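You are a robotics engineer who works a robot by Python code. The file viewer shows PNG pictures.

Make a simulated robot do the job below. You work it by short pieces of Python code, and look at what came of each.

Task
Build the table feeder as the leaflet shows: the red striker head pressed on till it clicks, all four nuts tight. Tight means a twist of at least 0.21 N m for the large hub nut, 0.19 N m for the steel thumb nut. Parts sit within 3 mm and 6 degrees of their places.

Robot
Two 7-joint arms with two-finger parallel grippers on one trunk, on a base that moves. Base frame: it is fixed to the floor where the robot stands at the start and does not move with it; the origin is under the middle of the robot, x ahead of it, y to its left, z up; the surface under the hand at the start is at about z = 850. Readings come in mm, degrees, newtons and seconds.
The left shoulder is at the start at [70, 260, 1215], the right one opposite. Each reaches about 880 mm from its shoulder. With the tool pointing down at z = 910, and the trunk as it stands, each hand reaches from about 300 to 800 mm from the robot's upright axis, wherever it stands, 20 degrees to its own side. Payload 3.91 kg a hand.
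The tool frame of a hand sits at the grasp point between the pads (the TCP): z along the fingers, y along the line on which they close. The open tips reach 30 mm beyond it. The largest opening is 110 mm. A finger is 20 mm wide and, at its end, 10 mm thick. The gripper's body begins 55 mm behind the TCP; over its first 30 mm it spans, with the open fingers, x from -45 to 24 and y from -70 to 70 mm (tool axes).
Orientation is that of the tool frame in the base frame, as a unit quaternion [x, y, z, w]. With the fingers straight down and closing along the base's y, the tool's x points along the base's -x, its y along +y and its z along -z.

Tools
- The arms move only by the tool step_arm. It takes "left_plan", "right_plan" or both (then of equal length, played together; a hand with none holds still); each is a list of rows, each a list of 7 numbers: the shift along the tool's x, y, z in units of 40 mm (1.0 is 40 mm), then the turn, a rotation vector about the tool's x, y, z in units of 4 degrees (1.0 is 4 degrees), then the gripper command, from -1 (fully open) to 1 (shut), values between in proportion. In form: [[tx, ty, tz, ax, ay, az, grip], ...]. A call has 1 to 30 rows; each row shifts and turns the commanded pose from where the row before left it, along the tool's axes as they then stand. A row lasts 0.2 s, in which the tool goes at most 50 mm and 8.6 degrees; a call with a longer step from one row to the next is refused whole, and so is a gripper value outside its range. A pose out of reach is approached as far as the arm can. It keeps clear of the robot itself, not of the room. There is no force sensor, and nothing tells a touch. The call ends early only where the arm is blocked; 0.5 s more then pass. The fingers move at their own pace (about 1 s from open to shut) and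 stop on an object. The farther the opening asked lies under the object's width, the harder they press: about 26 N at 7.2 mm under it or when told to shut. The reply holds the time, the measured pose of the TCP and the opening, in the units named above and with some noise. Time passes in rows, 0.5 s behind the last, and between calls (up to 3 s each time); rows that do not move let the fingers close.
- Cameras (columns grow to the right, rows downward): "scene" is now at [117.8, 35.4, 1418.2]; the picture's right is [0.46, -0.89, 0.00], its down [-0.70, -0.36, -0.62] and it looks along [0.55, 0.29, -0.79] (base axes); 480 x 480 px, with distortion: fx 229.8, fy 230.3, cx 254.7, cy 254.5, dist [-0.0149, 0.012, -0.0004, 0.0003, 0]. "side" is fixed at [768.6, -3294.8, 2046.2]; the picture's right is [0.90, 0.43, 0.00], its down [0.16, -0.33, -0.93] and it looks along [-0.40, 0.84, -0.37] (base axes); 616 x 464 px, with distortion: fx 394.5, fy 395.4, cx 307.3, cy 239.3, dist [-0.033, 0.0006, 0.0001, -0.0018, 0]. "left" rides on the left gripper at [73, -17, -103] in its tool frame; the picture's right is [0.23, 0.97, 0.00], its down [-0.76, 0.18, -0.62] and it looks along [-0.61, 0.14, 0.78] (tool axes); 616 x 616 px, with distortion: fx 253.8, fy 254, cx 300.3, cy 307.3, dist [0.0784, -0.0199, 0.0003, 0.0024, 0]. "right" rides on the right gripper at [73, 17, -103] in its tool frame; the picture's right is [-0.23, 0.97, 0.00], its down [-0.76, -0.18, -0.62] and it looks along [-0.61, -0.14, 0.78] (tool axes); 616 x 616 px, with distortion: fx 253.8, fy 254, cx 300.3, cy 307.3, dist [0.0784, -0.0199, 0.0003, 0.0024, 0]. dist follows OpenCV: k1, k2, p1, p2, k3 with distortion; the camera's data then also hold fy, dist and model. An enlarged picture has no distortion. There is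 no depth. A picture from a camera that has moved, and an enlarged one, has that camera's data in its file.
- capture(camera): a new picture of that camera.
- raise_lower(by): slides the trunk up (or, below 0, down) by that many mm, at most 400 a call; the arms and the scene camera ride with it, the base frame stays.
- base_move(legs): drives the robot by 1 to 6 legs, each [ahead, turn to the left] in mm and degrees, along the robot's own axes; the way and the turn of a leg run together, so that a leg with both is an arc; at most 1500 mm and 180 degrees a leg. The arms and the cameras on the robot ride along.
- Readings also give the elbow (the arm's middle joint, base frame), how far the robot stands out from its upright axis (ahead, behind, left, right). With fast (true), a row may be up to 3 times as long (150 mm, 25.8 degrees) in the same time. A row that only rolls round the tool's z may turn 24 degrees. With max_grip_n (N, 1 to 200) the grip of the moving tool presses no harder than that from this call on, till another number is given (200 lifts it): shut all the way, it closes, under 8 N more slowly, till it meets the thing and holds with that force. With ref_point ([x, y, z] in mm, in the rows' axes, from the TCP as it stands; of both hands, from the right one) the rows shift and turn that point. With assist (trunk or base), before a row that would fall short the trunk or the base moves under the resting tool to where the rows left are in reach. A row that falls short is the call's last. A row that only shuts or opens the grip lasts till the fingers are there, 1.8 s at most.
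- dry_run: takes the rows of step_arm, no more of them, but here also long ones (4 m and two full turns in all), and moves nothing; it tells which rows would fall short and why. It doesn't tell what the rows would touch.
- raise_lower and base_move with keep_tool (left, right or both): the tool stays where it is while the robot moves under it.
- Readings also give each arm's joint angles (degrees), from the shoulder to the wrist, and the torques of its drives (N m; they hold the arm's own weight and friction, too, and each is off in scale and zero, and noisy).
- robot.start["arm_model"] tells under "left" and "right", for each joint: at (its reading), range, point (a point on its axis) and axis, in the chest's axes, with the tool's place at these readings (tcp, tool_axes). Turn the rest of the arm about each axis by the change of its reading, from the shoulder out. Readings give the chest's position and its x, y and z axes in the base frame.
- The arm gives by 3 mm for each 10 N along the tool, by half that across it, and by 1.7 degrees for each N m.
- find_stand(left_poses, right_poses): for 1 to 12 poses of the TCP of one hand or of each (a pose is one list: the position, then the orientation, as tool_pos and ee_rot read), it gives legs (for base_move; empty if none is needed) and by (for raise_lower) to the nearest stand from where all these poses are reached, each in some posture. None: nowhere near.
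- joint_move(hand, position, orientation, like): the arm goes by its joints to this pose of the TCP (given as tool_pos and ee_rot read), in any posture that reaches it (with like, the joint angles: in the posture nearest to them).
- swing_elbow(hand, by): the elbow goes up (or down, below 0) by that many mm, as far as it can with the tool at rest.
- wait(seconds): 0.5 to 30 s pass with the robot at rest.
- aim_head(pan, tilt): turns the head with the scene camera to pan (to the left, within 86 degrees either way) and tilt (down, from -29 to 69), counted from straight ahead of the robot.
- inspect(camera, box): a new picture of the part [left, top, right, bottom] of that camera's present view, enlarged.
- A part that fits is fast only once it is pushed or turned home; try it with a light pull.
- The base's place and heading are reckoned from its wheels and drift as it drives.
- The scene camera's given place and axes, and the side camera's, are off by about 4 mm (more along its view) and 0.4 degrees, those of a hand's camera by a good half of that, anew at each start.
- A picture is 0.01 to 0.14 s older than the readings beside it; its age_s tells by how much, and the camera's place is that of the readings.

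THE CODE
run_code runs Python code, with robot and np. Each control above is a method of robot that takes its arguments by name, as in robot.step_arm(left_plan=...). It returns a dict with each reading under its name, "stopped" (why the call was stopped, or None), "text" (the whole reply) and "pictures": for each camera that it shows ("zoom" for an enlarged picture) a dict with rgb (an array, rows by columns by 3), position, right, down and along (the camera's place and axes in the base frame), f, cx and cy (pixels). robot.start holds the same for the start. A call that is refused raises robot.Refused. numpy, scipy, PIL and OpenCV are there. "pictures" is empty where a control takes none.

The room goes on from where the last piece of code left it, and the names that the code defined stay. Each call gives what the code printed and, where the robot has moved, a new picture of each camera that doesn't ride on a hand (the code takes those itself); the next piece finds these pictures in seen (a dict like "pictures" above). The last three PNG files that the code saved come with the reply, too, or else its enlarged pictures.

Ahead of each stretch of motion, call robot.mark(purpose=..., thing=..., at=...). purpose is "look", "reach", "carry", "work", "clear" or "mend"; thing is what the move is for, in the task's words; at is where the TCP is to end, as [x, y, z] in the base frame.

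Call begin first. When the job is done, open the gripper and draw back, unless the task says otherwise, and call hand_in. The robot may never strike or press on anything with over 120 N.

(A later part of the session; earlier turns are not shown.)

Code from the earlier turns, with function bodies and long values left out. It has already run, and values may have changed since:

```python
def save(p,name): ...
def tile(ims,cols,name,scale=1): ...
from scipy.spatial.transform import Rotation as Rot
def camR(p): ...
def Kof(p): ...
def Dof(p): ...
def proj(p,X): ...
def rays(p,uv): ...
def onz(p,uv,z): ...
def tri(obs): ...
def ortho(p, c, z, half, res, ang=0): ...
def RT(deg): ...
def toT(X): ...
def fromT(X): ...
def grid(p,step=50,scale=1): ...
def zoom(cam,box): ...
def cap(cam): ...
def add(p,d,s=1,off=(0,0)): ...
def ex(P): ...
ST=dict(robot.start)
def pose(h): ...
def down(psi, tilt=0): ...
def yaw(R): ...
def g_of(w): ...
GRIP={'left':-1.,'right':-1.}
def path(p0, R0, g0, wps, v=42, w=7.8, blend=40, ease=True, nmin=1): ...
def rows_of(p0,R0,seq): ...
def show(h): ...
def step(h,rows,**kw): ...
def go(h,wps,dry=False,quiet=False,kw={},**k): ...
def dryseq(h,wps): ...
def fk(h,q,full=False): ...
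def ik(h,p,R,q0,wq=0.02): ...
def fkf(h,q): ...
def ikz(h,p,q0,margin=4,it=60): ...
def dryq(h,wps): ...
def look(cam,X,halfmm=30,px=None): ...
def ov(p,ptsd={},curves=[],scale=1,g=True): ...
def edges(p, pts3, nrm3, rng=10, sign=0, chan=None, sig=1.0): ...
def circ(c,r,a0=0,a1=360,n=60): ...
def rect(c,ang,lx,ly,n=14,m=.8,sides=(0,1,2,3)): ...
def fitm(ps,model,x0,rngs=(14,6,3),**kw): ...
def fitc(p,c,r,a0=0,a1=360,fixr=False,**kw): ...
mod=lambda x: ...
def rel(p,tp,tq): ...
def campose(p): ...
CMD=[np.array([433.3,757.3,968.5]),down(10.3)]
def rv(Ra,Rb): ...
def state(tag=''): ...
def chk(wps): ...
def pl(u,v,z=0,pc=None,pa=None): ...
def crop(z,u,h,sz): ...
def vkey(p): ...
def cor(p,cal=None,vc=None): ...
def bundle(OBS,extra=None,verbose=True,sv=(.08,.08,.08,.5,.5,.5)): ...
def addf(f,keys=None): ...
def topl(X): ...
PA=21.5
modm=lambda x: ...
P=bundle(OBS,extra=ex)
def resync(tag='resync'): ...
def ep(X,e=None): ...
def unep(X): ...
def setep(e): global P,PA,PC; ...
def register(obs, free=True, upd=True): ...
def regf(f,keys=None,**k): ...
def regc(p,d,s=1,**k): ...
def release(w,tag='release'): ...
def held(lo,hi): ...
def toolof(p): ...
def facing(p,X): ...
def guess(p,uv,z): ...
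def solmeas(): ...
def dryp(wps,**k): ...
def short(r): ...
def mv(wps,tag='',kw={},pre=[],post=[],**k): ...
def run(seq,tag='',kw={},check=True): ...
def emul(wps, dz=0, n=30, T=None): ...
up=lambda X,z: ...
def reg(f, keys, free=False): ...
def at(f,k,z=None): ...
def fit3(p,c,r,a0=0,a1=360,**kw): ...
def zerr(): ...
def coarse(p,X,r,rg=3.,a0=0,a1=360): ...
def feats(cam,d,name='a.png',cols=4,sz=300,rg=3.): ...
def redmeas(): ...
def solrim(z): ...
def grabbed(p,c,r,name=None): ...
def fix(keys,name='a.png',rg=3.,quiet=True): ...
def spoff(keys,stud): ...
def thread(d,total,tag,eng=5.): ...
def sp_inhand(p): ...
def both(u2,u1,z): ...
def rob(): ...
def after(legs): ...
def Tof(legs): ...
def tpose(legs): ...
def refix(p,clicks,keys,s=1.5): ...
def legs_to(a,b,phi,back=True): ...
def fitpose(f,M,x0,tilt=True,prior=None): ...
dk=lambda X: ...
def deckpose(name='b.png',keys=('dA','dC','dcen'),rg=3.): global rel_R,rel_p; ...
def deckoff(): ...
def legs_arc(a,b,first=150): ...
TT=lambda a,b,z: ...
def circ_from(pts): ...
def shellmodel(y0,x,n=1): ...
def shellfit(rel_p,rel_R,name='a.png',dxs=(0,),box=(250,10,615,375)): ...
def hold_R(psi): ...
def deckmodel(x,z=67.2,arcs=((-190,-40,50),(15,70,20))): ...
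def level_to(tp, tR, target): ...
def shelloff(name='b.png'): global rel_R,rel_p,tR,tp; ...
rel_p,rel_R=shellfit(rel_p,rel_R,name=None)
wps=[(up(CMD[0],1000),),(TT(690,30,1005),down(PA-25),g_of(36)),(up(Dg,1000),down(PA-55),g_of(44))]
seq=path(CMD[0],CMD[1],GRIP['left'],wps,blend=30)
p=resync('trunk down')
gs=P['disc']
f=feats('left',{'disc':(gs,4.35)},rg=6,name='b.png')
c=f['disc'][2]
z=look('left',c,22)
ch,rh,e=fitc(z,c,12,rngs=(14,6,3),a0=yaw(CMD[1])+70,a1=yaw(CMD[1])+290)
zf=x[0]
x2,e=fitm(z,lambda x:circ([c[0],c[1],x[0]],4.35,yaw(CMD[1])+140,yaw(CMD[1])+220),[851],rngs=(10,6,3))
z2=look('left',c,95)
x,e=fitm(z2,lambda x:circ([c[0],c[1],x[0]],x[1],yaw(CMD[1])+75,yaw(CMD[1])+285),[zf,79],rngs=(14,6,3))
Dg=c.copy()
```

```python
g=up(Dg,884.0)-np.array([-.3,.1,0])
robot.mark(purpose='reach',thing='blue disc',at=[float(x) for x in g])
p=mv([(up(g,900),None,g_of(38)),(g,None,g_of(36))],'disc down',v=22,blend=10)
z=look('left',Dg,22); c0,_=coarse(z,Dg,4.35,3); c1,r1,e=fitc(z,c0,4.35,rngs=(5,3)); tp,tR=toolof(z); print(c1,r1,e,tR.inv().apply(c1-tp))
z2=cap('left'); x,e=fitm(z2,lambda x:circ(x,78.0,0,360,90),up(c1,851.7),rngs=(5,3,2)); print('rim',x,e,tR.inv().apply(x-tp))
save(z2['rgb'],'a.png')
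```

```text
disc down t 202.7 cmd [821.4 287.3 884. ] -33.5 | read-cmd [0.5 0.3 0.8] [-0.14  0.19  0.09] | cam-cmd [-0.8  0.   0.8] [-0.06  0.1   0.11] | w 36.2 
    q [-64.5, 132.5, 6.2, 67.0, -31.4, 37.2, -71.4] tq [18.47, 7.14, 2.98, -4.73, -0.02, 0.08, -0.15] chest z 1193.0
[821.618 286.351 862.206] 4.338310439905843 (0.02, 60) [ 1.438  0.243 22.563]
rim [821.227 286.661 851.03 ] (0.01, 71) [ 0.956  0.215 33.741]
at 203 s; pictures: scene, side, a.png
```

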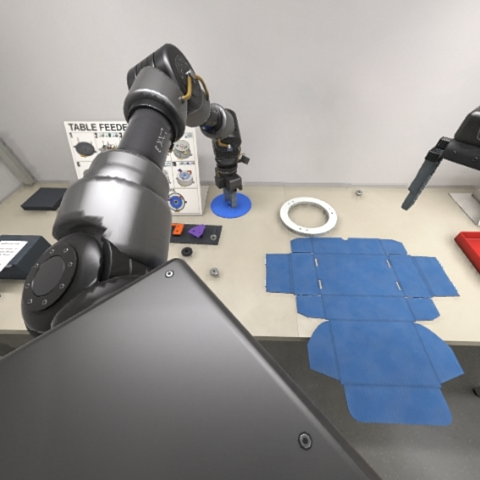

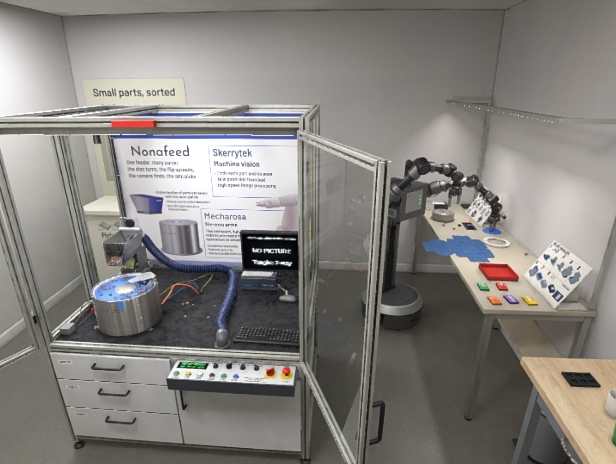

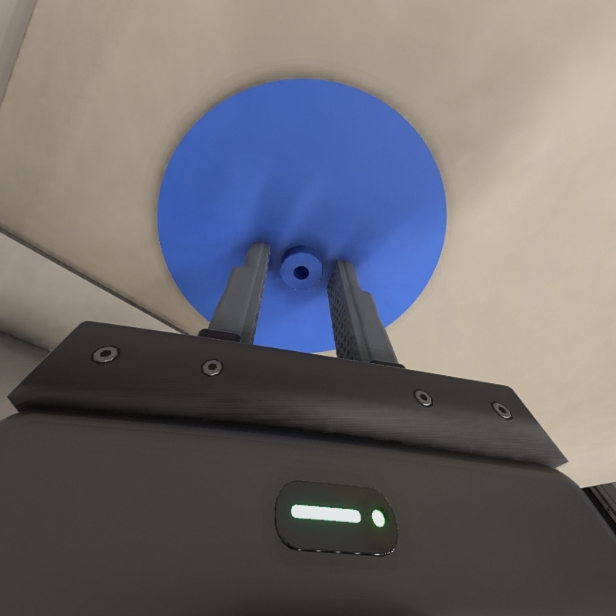

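```python
g=CMD[0]+tR.apply([0.6,0,1.6])
p=mv([(g,)],'disc grip',post=[1.0]); held(20,26)
def discfit(name=None):
    global rel_p,rel_R
    z2=cap('left'); tp,tR=toolof(z2); c0=tp+tR.apply(rel_p); ax=(tR*rel_R).apply([0,0,1.])
    def model(x):
        R=Rot.from_rotvec(np.radians([x[3],x[4],0])); C,N=circ([0,0,0],78.0,yaw(tR)-125,yaw(tR)+125,90); return x[:3]+R.apply(C),R.apply(N)
    x,e=fitm(z2,model,np.r_[c0,np.degrees([-ax[1],ax[0]])],rngs=(4,3,2)); R=Rot.from_rotvec(np.radians([x[3],x[4],0]))
    top=x[:3]+R.apply([0,0,10.5]); z=look('left',top,14); c1,r1,e1=fitc(z,coarse(z,top,4.35,2)[0],4.35,rngs=(5,3))
    rel_p,rel_R=tR.inv().apply(x[:3]-tp),tR.inv()*R
    print('disc',np.round(x,2),e,'in tool',np.round(rel_p,2),'axis',np.round(np.degrees(rel_R.apply([0,0,1.])[:2]),2),'hole-top',np.round(tR.inv().apply(c1-top),2),round(r1,3))
rel_p,rel_R=np.array([.4,0,32.]),CMD[1].inv(); discfit()
hov=pl(0,0,96.8+3+33+6)
robot.mark(purpose='carry',thing='blue disc',at=[float(x) for x in hov])
wps=[(up(CMD[0],945)+RT(PA)@np.array([-12,-4,0]),),(TT(700,-10,1002),down(PA-35)),(up(hov,1002),down(PA)),(up(P['shaft'],hov[2]),)]
p=mv(wps,'disc carry',v=40,blend=45)
f,(tp,tR)=fix(['Ltip','Rtip','hub','nut1'],rg=3.5)
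discfit()
print(topl(tp+tR.apply(rel_p)))
save(p['rgb'],'b.png')
```

```text
disc grip t 203.4 cmd [821.9 286.9 882.4] -33.5 | read-cmd [-0.8 -0.2  1.5] [-0.14  0.19  0.09] | cam-cmd [-0.1 -0.9  1.3] [-0.04  0.14  0.06] | w 23.0 
    q [-64.8, 132.7, 6.4, 66.6, -31.3, 37.4, -71.3] tq [19.08, 7.6, 2.5, -3.79, -0.16, -0.09, -0.04] chest z 1193.0
disc [821.88 286.29 850.91   0.14  -0.12] (0.01, 90) in tool [-0.04 -0.25 32.82] axis [-0.14  0.11] hole-top [ 0.17  0.09 -0.  ] 4.362
disc carry t 207.3 cmd [379.5 445.7 989.5] 21.7 | read-cmd [-0.8  1.  -1.7] [-0.04  0.23  0.09] | cam-cmd [-1.7 -0.7 -1.3] [-0.13  0.18  0.1 ] | w 23.0 
    q [42.5, 142.7, -84.2, 130.2, -47.2, 11.9, -49.2] tq [-6.88, 12.06, 5.07, -0.85, -0.09, -0.03, -0.03] chest z 1192.6
Ltip [391.66 530.27 950.67] d [ 0.13 -0.19] r 1.98 (0.24, 60) score 3.43
Rtip [446.17 392.84 950.67] d [-0.42  0.79] r 1.98 (0.23, 60) score 3.45
hub [547.76 302.93 863.38] d [-0.8   0.89] r 4.34 (0.04, 27) score 1.44
nut1 [416.94 240.59 863.26] d [-0.44  0.91] r 3.34 (0.02, 60) score 3.54

view [ 0.05 -0.01  0.05  0.31 -0.19  0.99] res [0.1 0.2 0.3]
disc [377.8  444.82 956.37   0.1    0.06] (0.02, 88) in tool [-0.18 -0.21 32.82] axis [-0.17  0.13] hole-top [ 0.24  0.06 -0.  ] 4.367
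[ -1.417  -0.012 105.7  ]
at 207 s; pictures: scene, side, a.png, b.png
```

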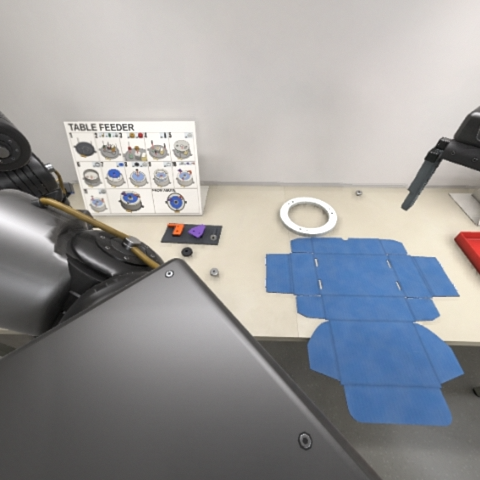

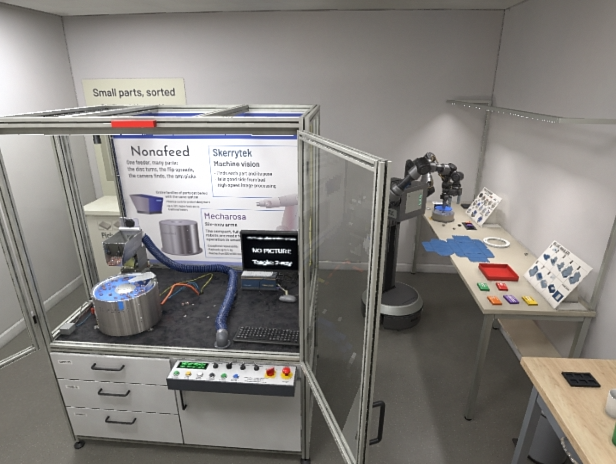

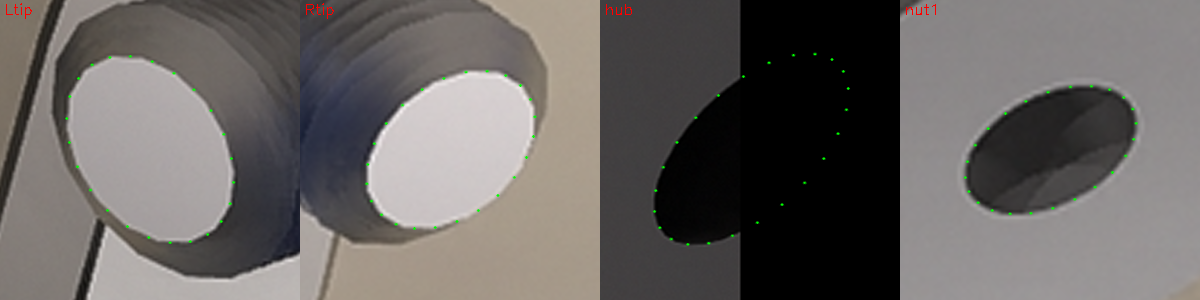

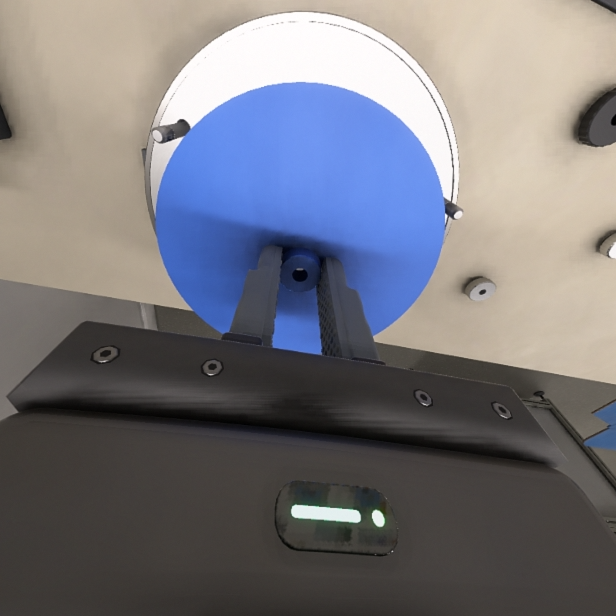

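```python
def off_shaft(keys=('Ltip','Rtip','nut1'),thick=2.8):
    global tp,tR
    f,(tp,tR)=fix(list(keys),rg=3,name=None); b=tp+tR.apply(rel_p)-(tR*rel_R).apply([0,0,thick]); d=P['shaft']-b; print('to shaft',np.round(d@RT(PA),2)); return d
d=off_shaft()
robot.mark(purpose='carry',thing='blue disc',at=[float(x) for x in CMD[0]+d-[0,0,29]])
p=mv([(CMD[0]+d+[0,0,1.0],)],'disc hover',v=5)
d=off_shaft()
```

```text
view [ 0.05 -0.01  0.05  0.31 -0.2   0.98] res [0.1 0.2 0.3]
to shaft [ 1.95  0.15 -6.06]
disc hover t 208.1 cmd [381.3 446.5 984.4] 21.7 | read-cmd [-0.  -1.  -0.7] [-0.02  0.11 -0.02] | cam-cmd [-1.2 -0.9  0.5] [-0.13  0.15  0.06] | w 23.0 
    q [42.5, 141.8, -84.5, 129.9, -47.1, 11.4, -49.0] tq [-6.63, 12.35, 4.88, -1.74, -0.08, 0.1, -0.17] chest z 1193.3
view [ 0.07 -0.01  0.05  0.49 -0.68  0.33] res [0.1 0.2 0.4]
to shaft [-0.5   0.81 -2.07]
at 208 s; pictures: scene, side, 1202_zoom.png, 1204_zoom.png, 1206_zoom.png
```

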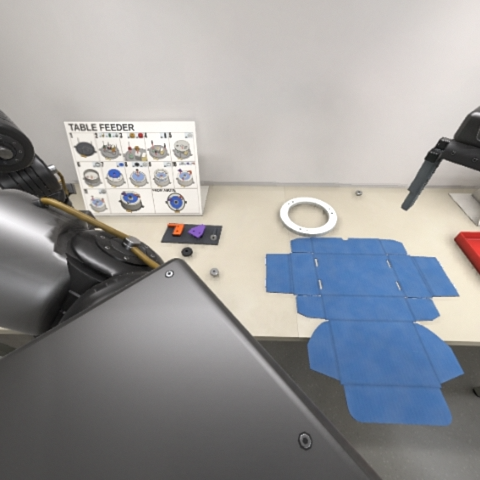

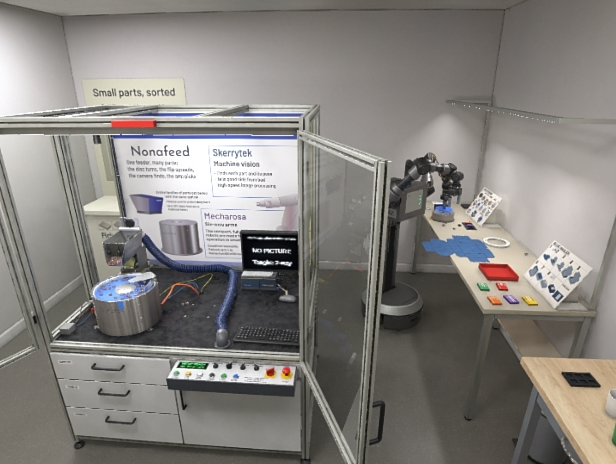

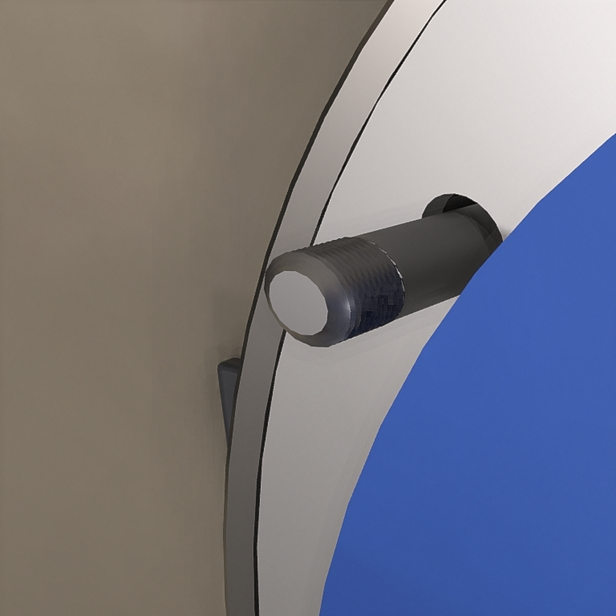

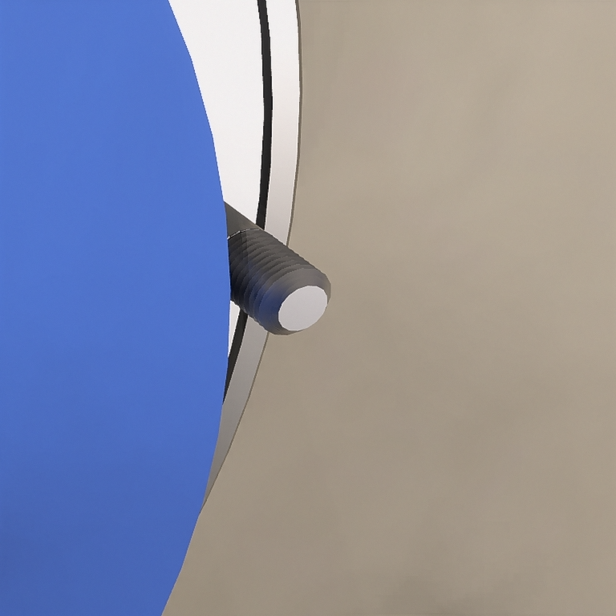

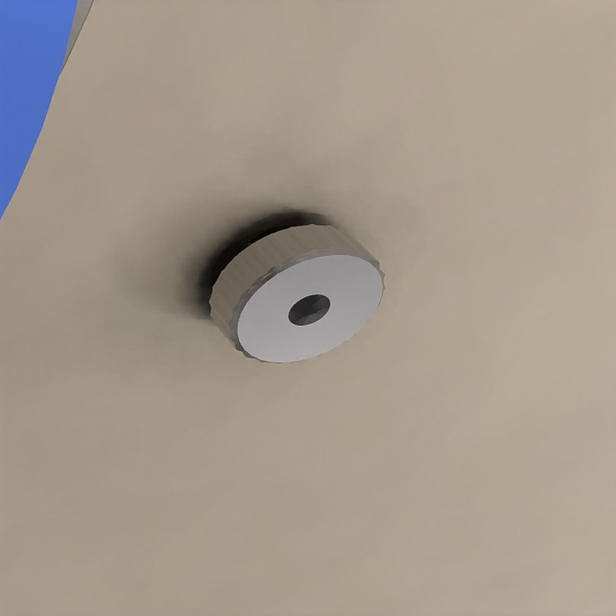

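```python
p=thread(d,29.8,'disc',eng=5.5)
f,(tp,tR)=fix(['Ltip','Rtip','shaft'],rg=2.5,name=None)
discfit(); print('disc top',topl(tp+tR.apply(rel_p)),'zerr',zerr())
save(p['rgb'],'a.png')
```

```text
disc started t 209.0 cmd [380.8 446.9 976.8] 21.7 | read-cmd [ 0.2 -0.5  5.6] [0.11 0.02 0.09] | cam-cmd [-0.4 -0.8  6.6] [0.14 0.04 0.05] | w 23.0 
    q [42.7, 141.4, -84.8, 129.9, -47.0, 10.6, -48.9] tq [-6.05, 9.13, 3.3, -0.07, -0.03, 0.28, -0.03] chest z 1193.2
zerr -0.12784099931116089 6.085779431834567
Traceback (most recent call last):
  File "code133", line 1, in <module>
    p=thread(d,29.8,'disc',eng=5.5)
  File "code79", line 19, in thread
    mv([(t0-[0,0,eng],)],tag+' started',v=3.5); print('zerr',z0,zerr()); assert zerr()<3.6,'jam'
                                                                                ^^^^^^^^^^
AssertionError: jam
at 209 s; pictures: scene, side
```

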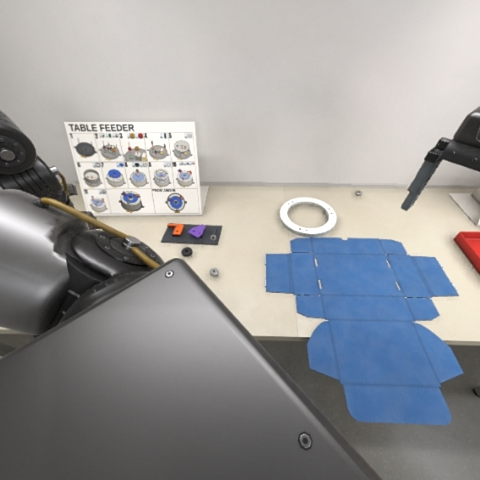

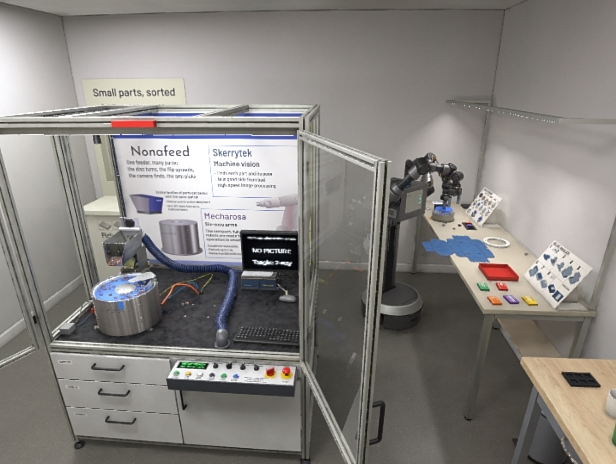

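```python
f,(tp,tR)=fix(['Ltip','Rtip','nut1'],rg=3,name=None); discfit(); d=off_shaft()
top=tp+tR.apply(rel_p)+[0,0,10.5]
z=look('left',top,8); im=z['rgb'].astype(float); z['rgb']=np.clip((im/255)**.5*300,0,255).astype(np.uint8)
save(ov(z,{'s':P['shaft']},[circ(P['shaft'],2.98)[0],circ(top-[0,0,13.2],4.35)[0]],1.6,False),'a.png')
z=look('side',pl(0,0,90),100); save(ov(z,{},[],1.5,False),'b.png')
```

```text
view [ 0.09  0.    0.08  0.51 -1.94 -0.18] res [0.2 0.3 0.5]
disc [380.6  444.49 950.5    0.44  -0.01] (0.04, 87) in tool [-0.17 -0.19 32.76] axis [-0.12  0.18] hole-top [0.25 0.01 0.  ] 4.358
view [ 0.08 -0.    0.08  0.5  -1.94 -0.19] res [0.2 0.3 0.5]
to shaft [-0.53  1.47 -0.19]
at 209 s; pictures: a.png, b.png
```

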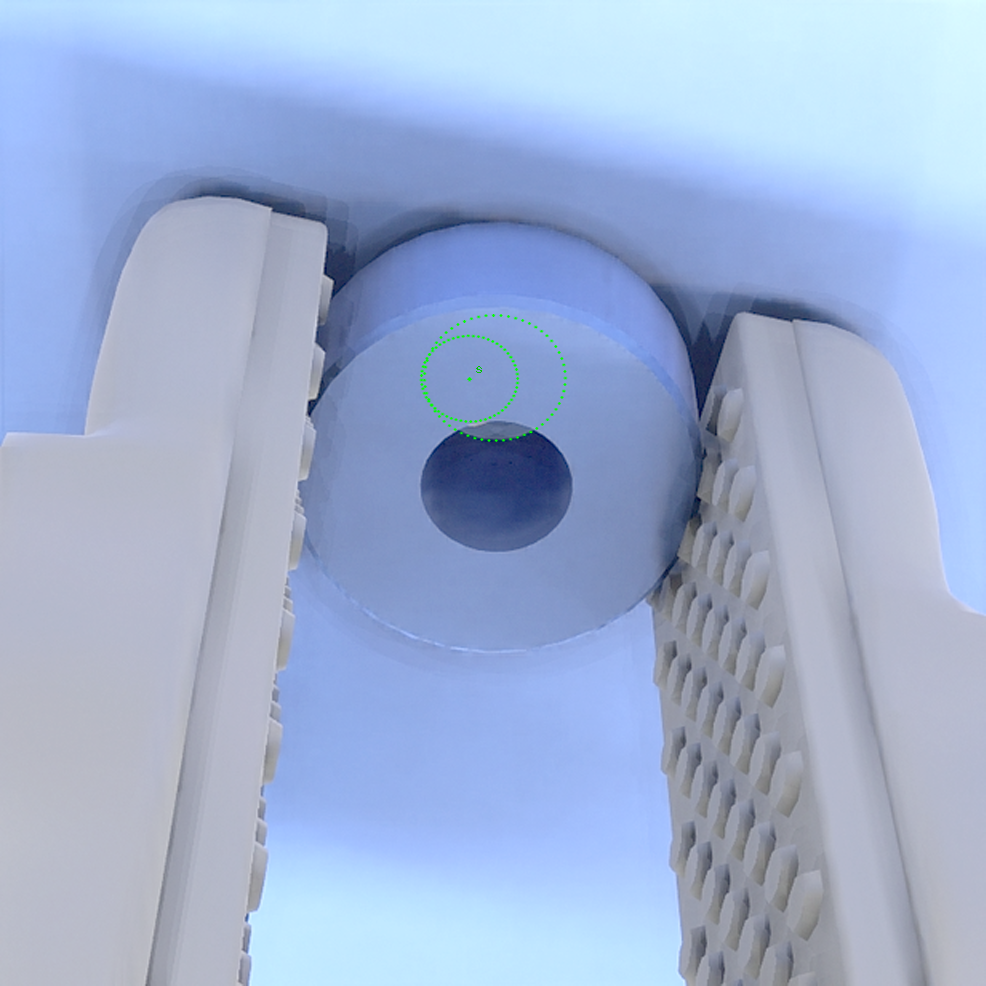

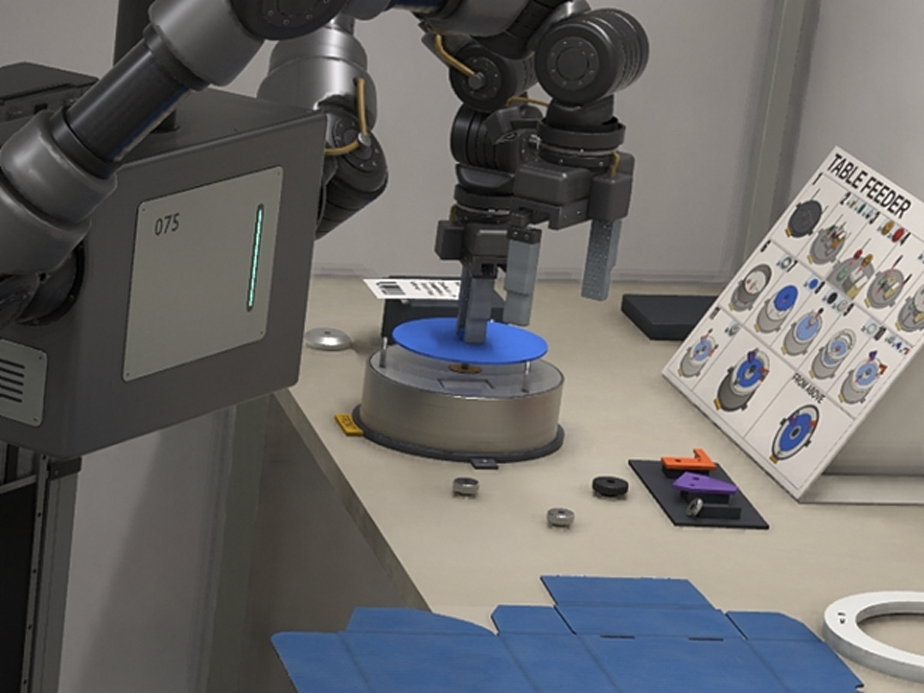

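```python
tgt=CMD[0]+RT(PA)@np.array([-0.7,1.9,1.0])
robot.mark(purpose='mend',thing='blue disc',at=[float(x) for x in tgt])
p=mv([(tgt,)],'disc slide',v=1.5)
print(zerr()); d=off_shaft(); save(p['rgb'],'a.png')
```

```text
disc slide t 209.7 cmd [379.4 448.4 977.8] 21.7 | read-cmd [ 1.6 -1.7  4.7] [ 0.    0.   -0.02] | cam-cmd [ 1.1 -2.   5.7] [-0.11 -0.02 -0.04] | w 23.0 
    q [42.7, 141.5, -84.9, 129.7, -46.9, 11.0, -49.2] tq [-6.28, 11.17, 2.44, -1.95, -0.59, -0.41, -0.1] chest z 1193.0
5.1993046359505115
view [ 0.18  0.02  0.12  0.32 -2.02 -0.34] res [0.3 0.5 0.7]
to shaft [-0.54  1.38 -0.16]
at 210 s; pictures: scene, side, a.png
```

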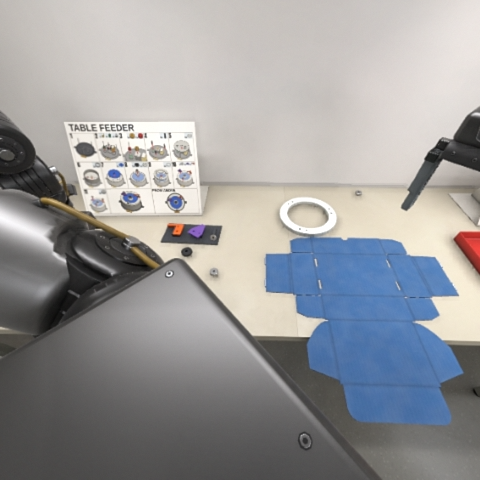

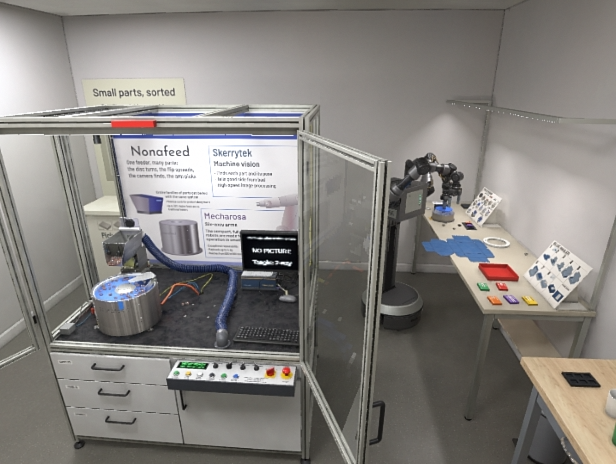

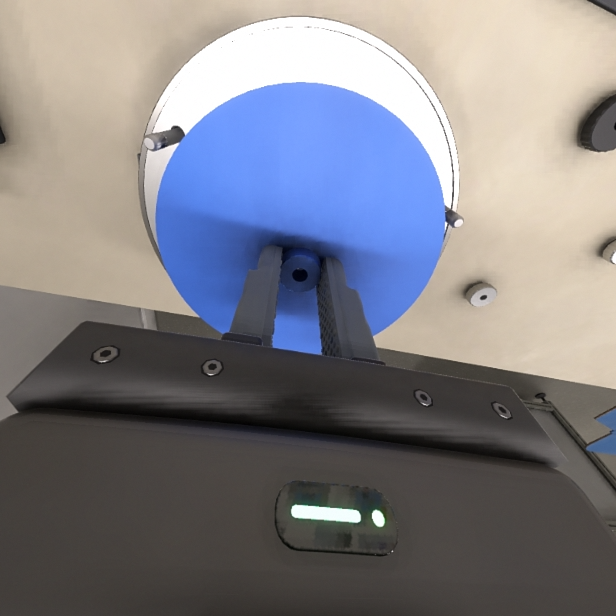

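```python
tgt=CMD[0]+[0,0,5.0]
robot.mark(purpose='mend',thing='blue disc',at=[float(x) for x in tgt])
p=mv([(tgt,)],'disc ease',v=3)
print(zerr()); d=off_shaft(); save(p['rgb'],'a.png')
```

```text
disc ease t 210.8 cmd [379.4 448.4 982.8] 21.7 | read-cmd [0.9 0.2 1.9] [-0.04  0.23  0.09] | cam-cmd [ 0.6 -2.4  0.8] [-0.02  0.17  0.08] | w 23.0 
    q [42.7, 141.8, -84.9, 129.6, -47.0, 11.3, -49.5] tq [-6.62, 11.82, 5.06, -1.5, -0.22, 0.05, -0.03] chest z 1193.6
1.3182307329512923
view [ 0.01 -0.02  0.06 -0.85  0.64  0.81] res [0.1 0.2 0.3]
to shaft [ 0.23 -1.29 -1.35]
at 211 s; pictures: scene, side, a.png
```

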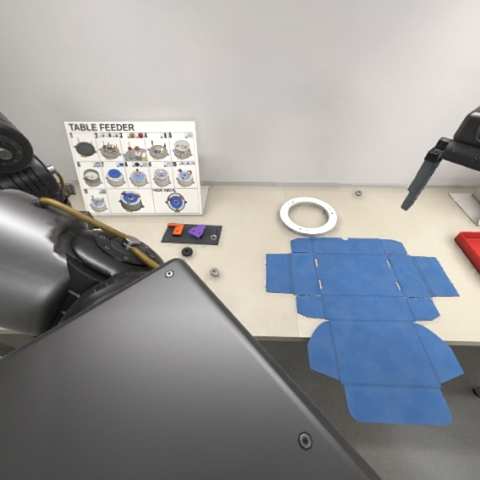

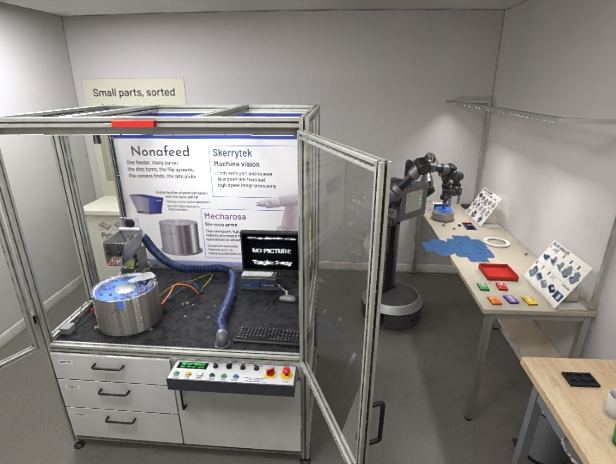

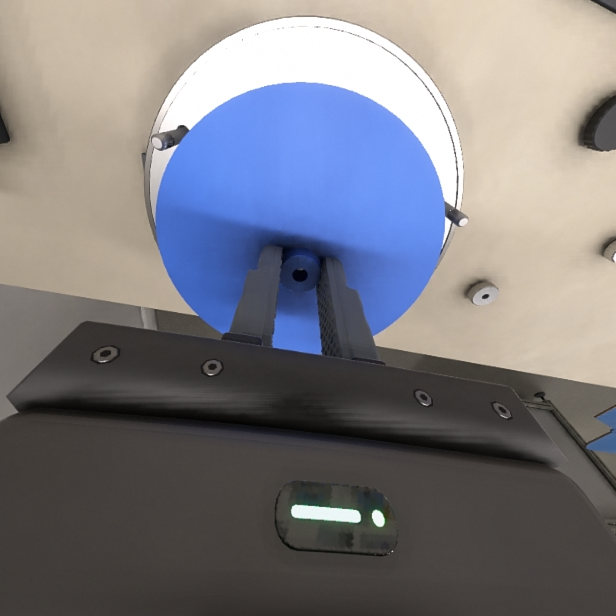

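```python
tgt=CMD[0]+RT(PA)@np.array([0.1,-0.3,-6.0])
robot.mark(purpose='carry',thing='blue disc',at=[float(x) for x in tgt-[0,0,24]])
p=mv([(tgt,)],'disc start',v=3)
print(zerr()); d=off_shaft()
if d[2]>2:
    p=mv([(CMD[0]-[0,0,29.6-d[2]],)],'disc down',v=14)
    f,(tp,tR)=fix(['Ltip','Rtip','shaft'],rg=2.5,name=None)
    discfit(); print('disc top',topl(tp+tR.apply(rel_p)),'zerr',zerr())
save(p['rgb'],'a.png')
```

```text
disc start t 211.9 cmd [379.6 448.2 976.8] 21.7 | read-cmd [ 1.1 -0.5  1.4] [-0.04  0.23  0.09] | cam-cmd [ 0.3 -0.7  2.3] [-0.1   0.19 -0.06] | w 23.0 
    q [43.0, 141.1, -85.7, 129.5, -46.8, 10.5, -49.4] tq [-5.84, 11.77, 4.85, -1.75, 0.09, -0.1, -0.15] chest z 1193.7
1.8580744640698867
view [ 0.05 -0.01  0.18  0.09 -1.   -0.56] res [0.1 0.1 0.4]
to shaft [-0.41 -0.78  4.44]
disc down t 212.9 cmd [379.6 448.2 951.7] 21.7 | read-cmd [ 1.1 -1.9  2.6] [-0.04  0.23  0.09] | cam-cmd [-1.1 -2.1  2.6] [0.01 0.17 0.11] | w 23.0 
    q [44.7, 138.1, -89.5, 129.1, -45.5, 6.7, -49.6] tq [-5.54, 11.33, 4.65, -1.21, 0.14, -0.1, -0.12] chest z 1193.7
view [ 0.07 -0.02 -0.01  1.69 -0.03 -0.39] res [0.6 0.6 2.6]
disc [379.95 446.22 921.08   0.26   0.12] (0.02, 89) in tool [-0.14 -0.2  32.81] axis [-0.09  0.15] hole-top [ 0.31  0.04 -0.  ] 4.304
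disc top [ 1.102  0.494 70.414] zerr 2.617745627547606
at 213 s; pictures: scene, side, a.png
```

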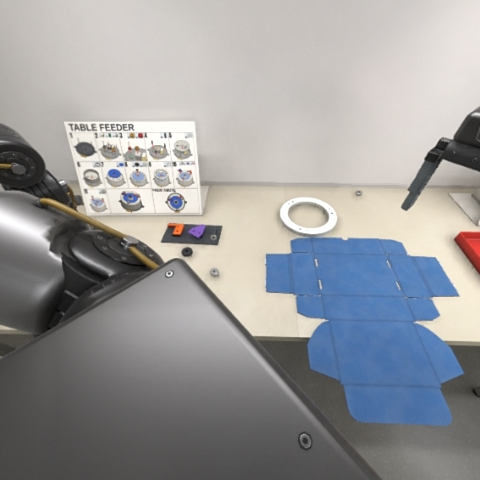

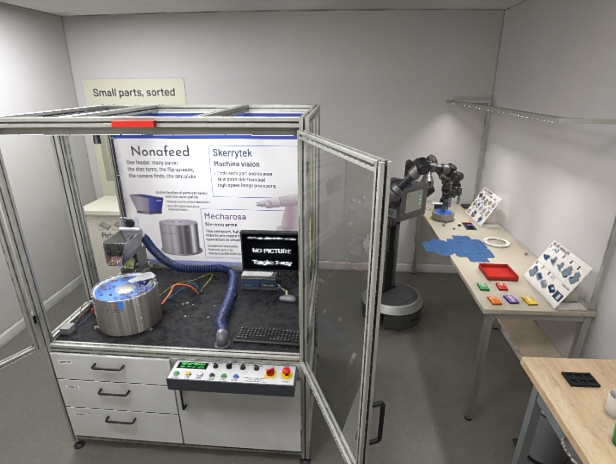

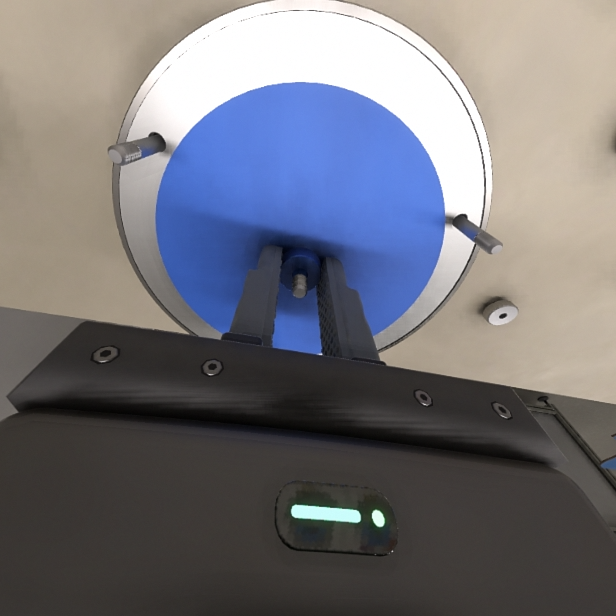

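```python
robot.mark(purpose='clear',thing='blue disc',at=[float(x) for x in up(CMD[0],992)])
release(36)
Cg=P['cone']
robot.mark(purpose='reach',thing='silver cone',at=[float(x) for x in up(Cg,882)])
p=mv([(up(CMD[0],997),None,g_of(45)),(up(Cg,997)-RT(PA)@np.array([5,20,0]),down(PA+12),g_of(78)),(up(Cg,945),None)],'cone hover',blend=30)
f=feats('left',{'cone':(Cg,4.38)},rg=4,name='b.png')
save(ov(p,{'d':Cg},[],1.5),'a.png')
z=look('left',Cg,45); save(z['rgb'],'c.png')
```

```text
release t 213.7 cmd [379.6 448.2 951.7] 21.7 | read-cmd [ 1.4 -1.6  2.4] [-0.13  0.09 -0.02] | cam-cmd [-0.8 -1.9  2.3] [-0.    0.16  0.1 ] | w 35.8 
    q [44.7, 138.1, -89.6, 129.0, -45.5, 6.7, -49.7] tq [-5.73, 11.79, 4.68, -0.42, -0.13, 0.01, -0.09] chest z 1193.7
cone hover t 216.6 cmd [198.1 701.4 945. ] 33.7 | read-cmd [-0.8 -1.8  0.9] [0.04 0.25 0.38] | cam-cmd [-3.2 -2.8  0.6] [0.03 0.25 0.34] | w 77.8 
    q [52.4, 134.9, -130.5, 72.5, -25.8, 41.5, -78.0] tq [-14.12, 13.12, 2.33, -4.81, -0.09, -0.03, -0.07] chest z 1193.4
cone [196.83 700.69 862.45] d [-1.28 -0.72] r 4.38 (0.02, 38) score 2.63
at 217 s; pictures: scene, side, b.png, a.png, c.png
```

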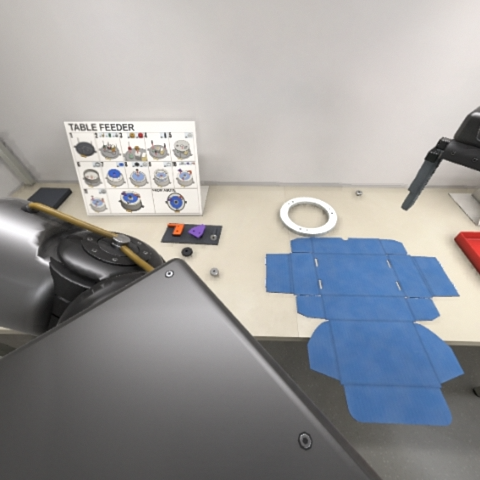

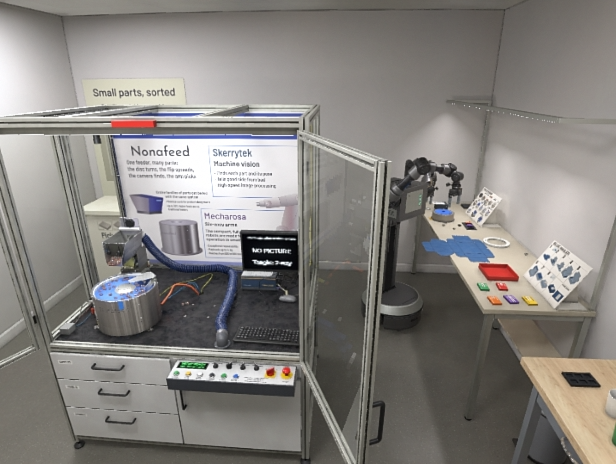

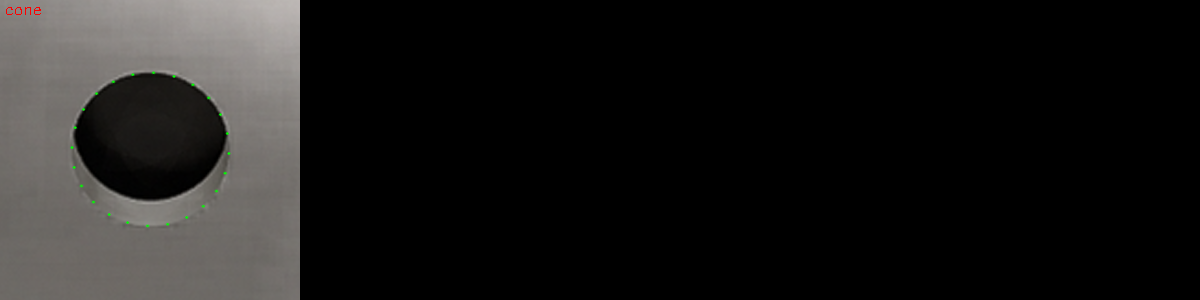

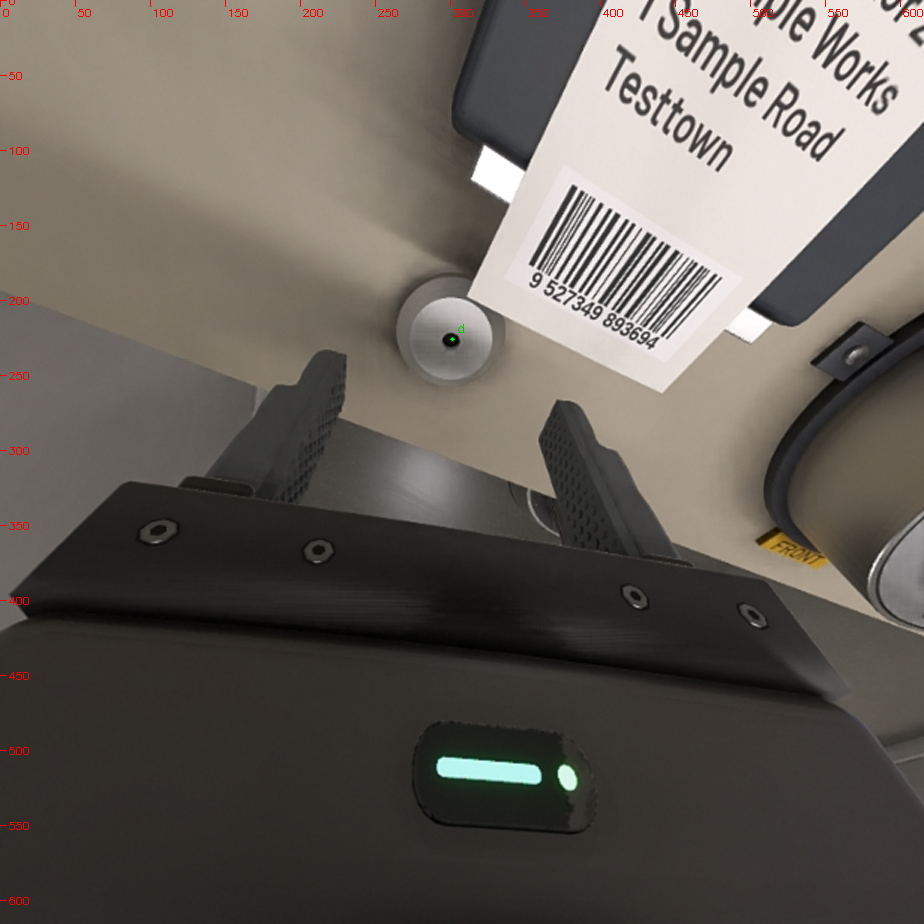

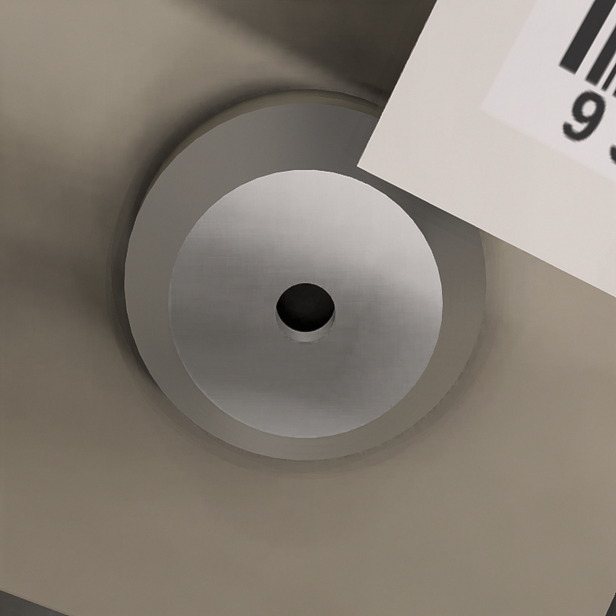

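```python
c=f['cone'][2]; y0=yaw(CMD[1]); z=look('left',c,45)
ct,rt,e=fitc(z,c,20,rngs=(10,5,3),a0=y0+10,a1=y0+290); print('flat',ct,rt,e)
x,e=fitm(z,lambda x:circ([ct[0],ct[1],x[0]],x[1],y0+30,y0+280),[856,27.5],rngs=(10,5,3)); print('shoulder',x,e); zs,rs=x
x2,e=fitm(z,lambda x:circ([ct[0],ct[1],x[0]],rs,y0-10,y0+40),[851],rngs=(5,3)); print('foot',x2,e)
x3,e=fitm(z,lambda x:circ([c[0],c[1],x[0]],4.38,y0+120,y0+240),[859.5],rngs=(5,3)); print('hole bottom',x3,e)
save(ov(z,{},[circ(ct,rt)[0],circ(up(ct,zs),rs)[0],circ(up(ct,x2[0]),rs,y0-40,y0+60,20)[0]],1.6,False),'a.png')
for zz_ in (920,925,930): print(zz_,np.round(toT(unep(onz(cor(p),np.array([(468,296),(663,392)])/1.5,zz_)))))
print(toT(unep(ct)), toolof(z)[0]-CMD[0])
```

```text
flat [196.814 700.732 862.446] 19.98517558734926 (0.01, 56)
shoulder [856.402  26.985] (0.03, 59)
foot [850.184] (0.16, 33)
hole bottom [858.693] (0.02, 60)
920 [[484. 587. 920.]
 [484. 510. 920.]]
925 [[485. 588. 925.]
 [485. 513. 925.]]
930 [[487. 589. 930.]
 [487. 517. 930.]]
[448.89  576.573 862.446] [-3.228 -2.751  0.601]
at 217 s; pictures: a.png
```

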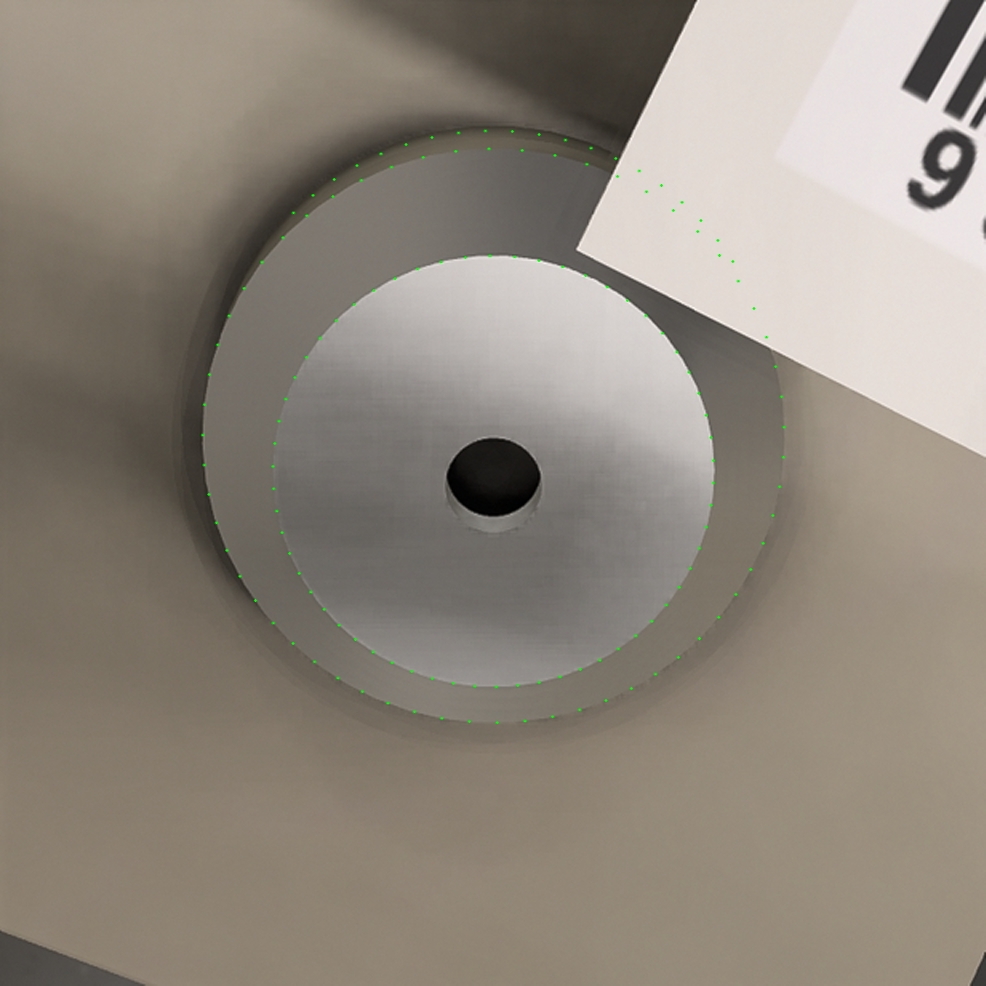

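```python
Cg=ct.copy()
g=up(Cg,881.0)+np.array([2.2,1.8,0])
robot.mark(purpose='reach',thing='silver cone',at=[float(x) for x in g])
p=mv([(up(g,905),down(PA+5),g_of(70)),(g,None,g_of(68))],'cone down',v=22,blend=10)
def conefit(c0,name='a.png'):
    z=look('left',c0,40); tp,tR=toolof(z); y0=yaw(tR)
    def model(x):
        A=[circ([0,0,0],20,y0+20,y0+340,70),circ([0,0,-6.05],27,y0+120,y0+240,30)]
        R=Rot.from_rotvec(np.radians([x[3],x[4],0])); return x[:3]+R.apply(np.vstack([a[0] for a in A])),R.apply(np.vstack([a[1] for a in A]))
    c1,_=coarse(z,c0,20,4)
    x,e=fitm(z,model,np.r_[c1,0,0],rngs=(8,5,3,2)); R=Rot.from_rotvec(np.radians([x[3],x[4],0]))
    print('cone',np.round(x,2),e,'in tool',np.round(tR.inv().apply(x[:3]-tp),2),'axis',np.round(np.degrees((tR.inv()*R).apply([0,0,1.])[:2]),2))
    if name: save(ov(z,{},[model(x)[0]],1.5,False),name)
    return tR.inv().apply(x[:3]-tp),tR.inv()*R
rel_p,rel_R=conefit(Cg)
```

```text
cone down t 218.3 cmd [199.  702.5 881. ] 26.7 | read-cmd [-0.5  0.8  0.8] [-0.41  0.25  0.24] | cam-cmd [-2.9 -2.1  1.5] [-0.34  0.21  0.11] | w 67.8 
    q [61.3, 130.5, -139.5, 68.8, -22.3, 38.4, -83.6] tq [-14.15, 9.95, 1.89, -4.71, -0.15, 0.01, -0.1] chest z 1193.4
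cone [197.07 701.04 863.17   0.15   0.14] (0.02, 78) in tool [ 1.19 -0.18 19.32] axis [-0.28  0.41]
at 218 s; pictures: scene, side, a.png
```

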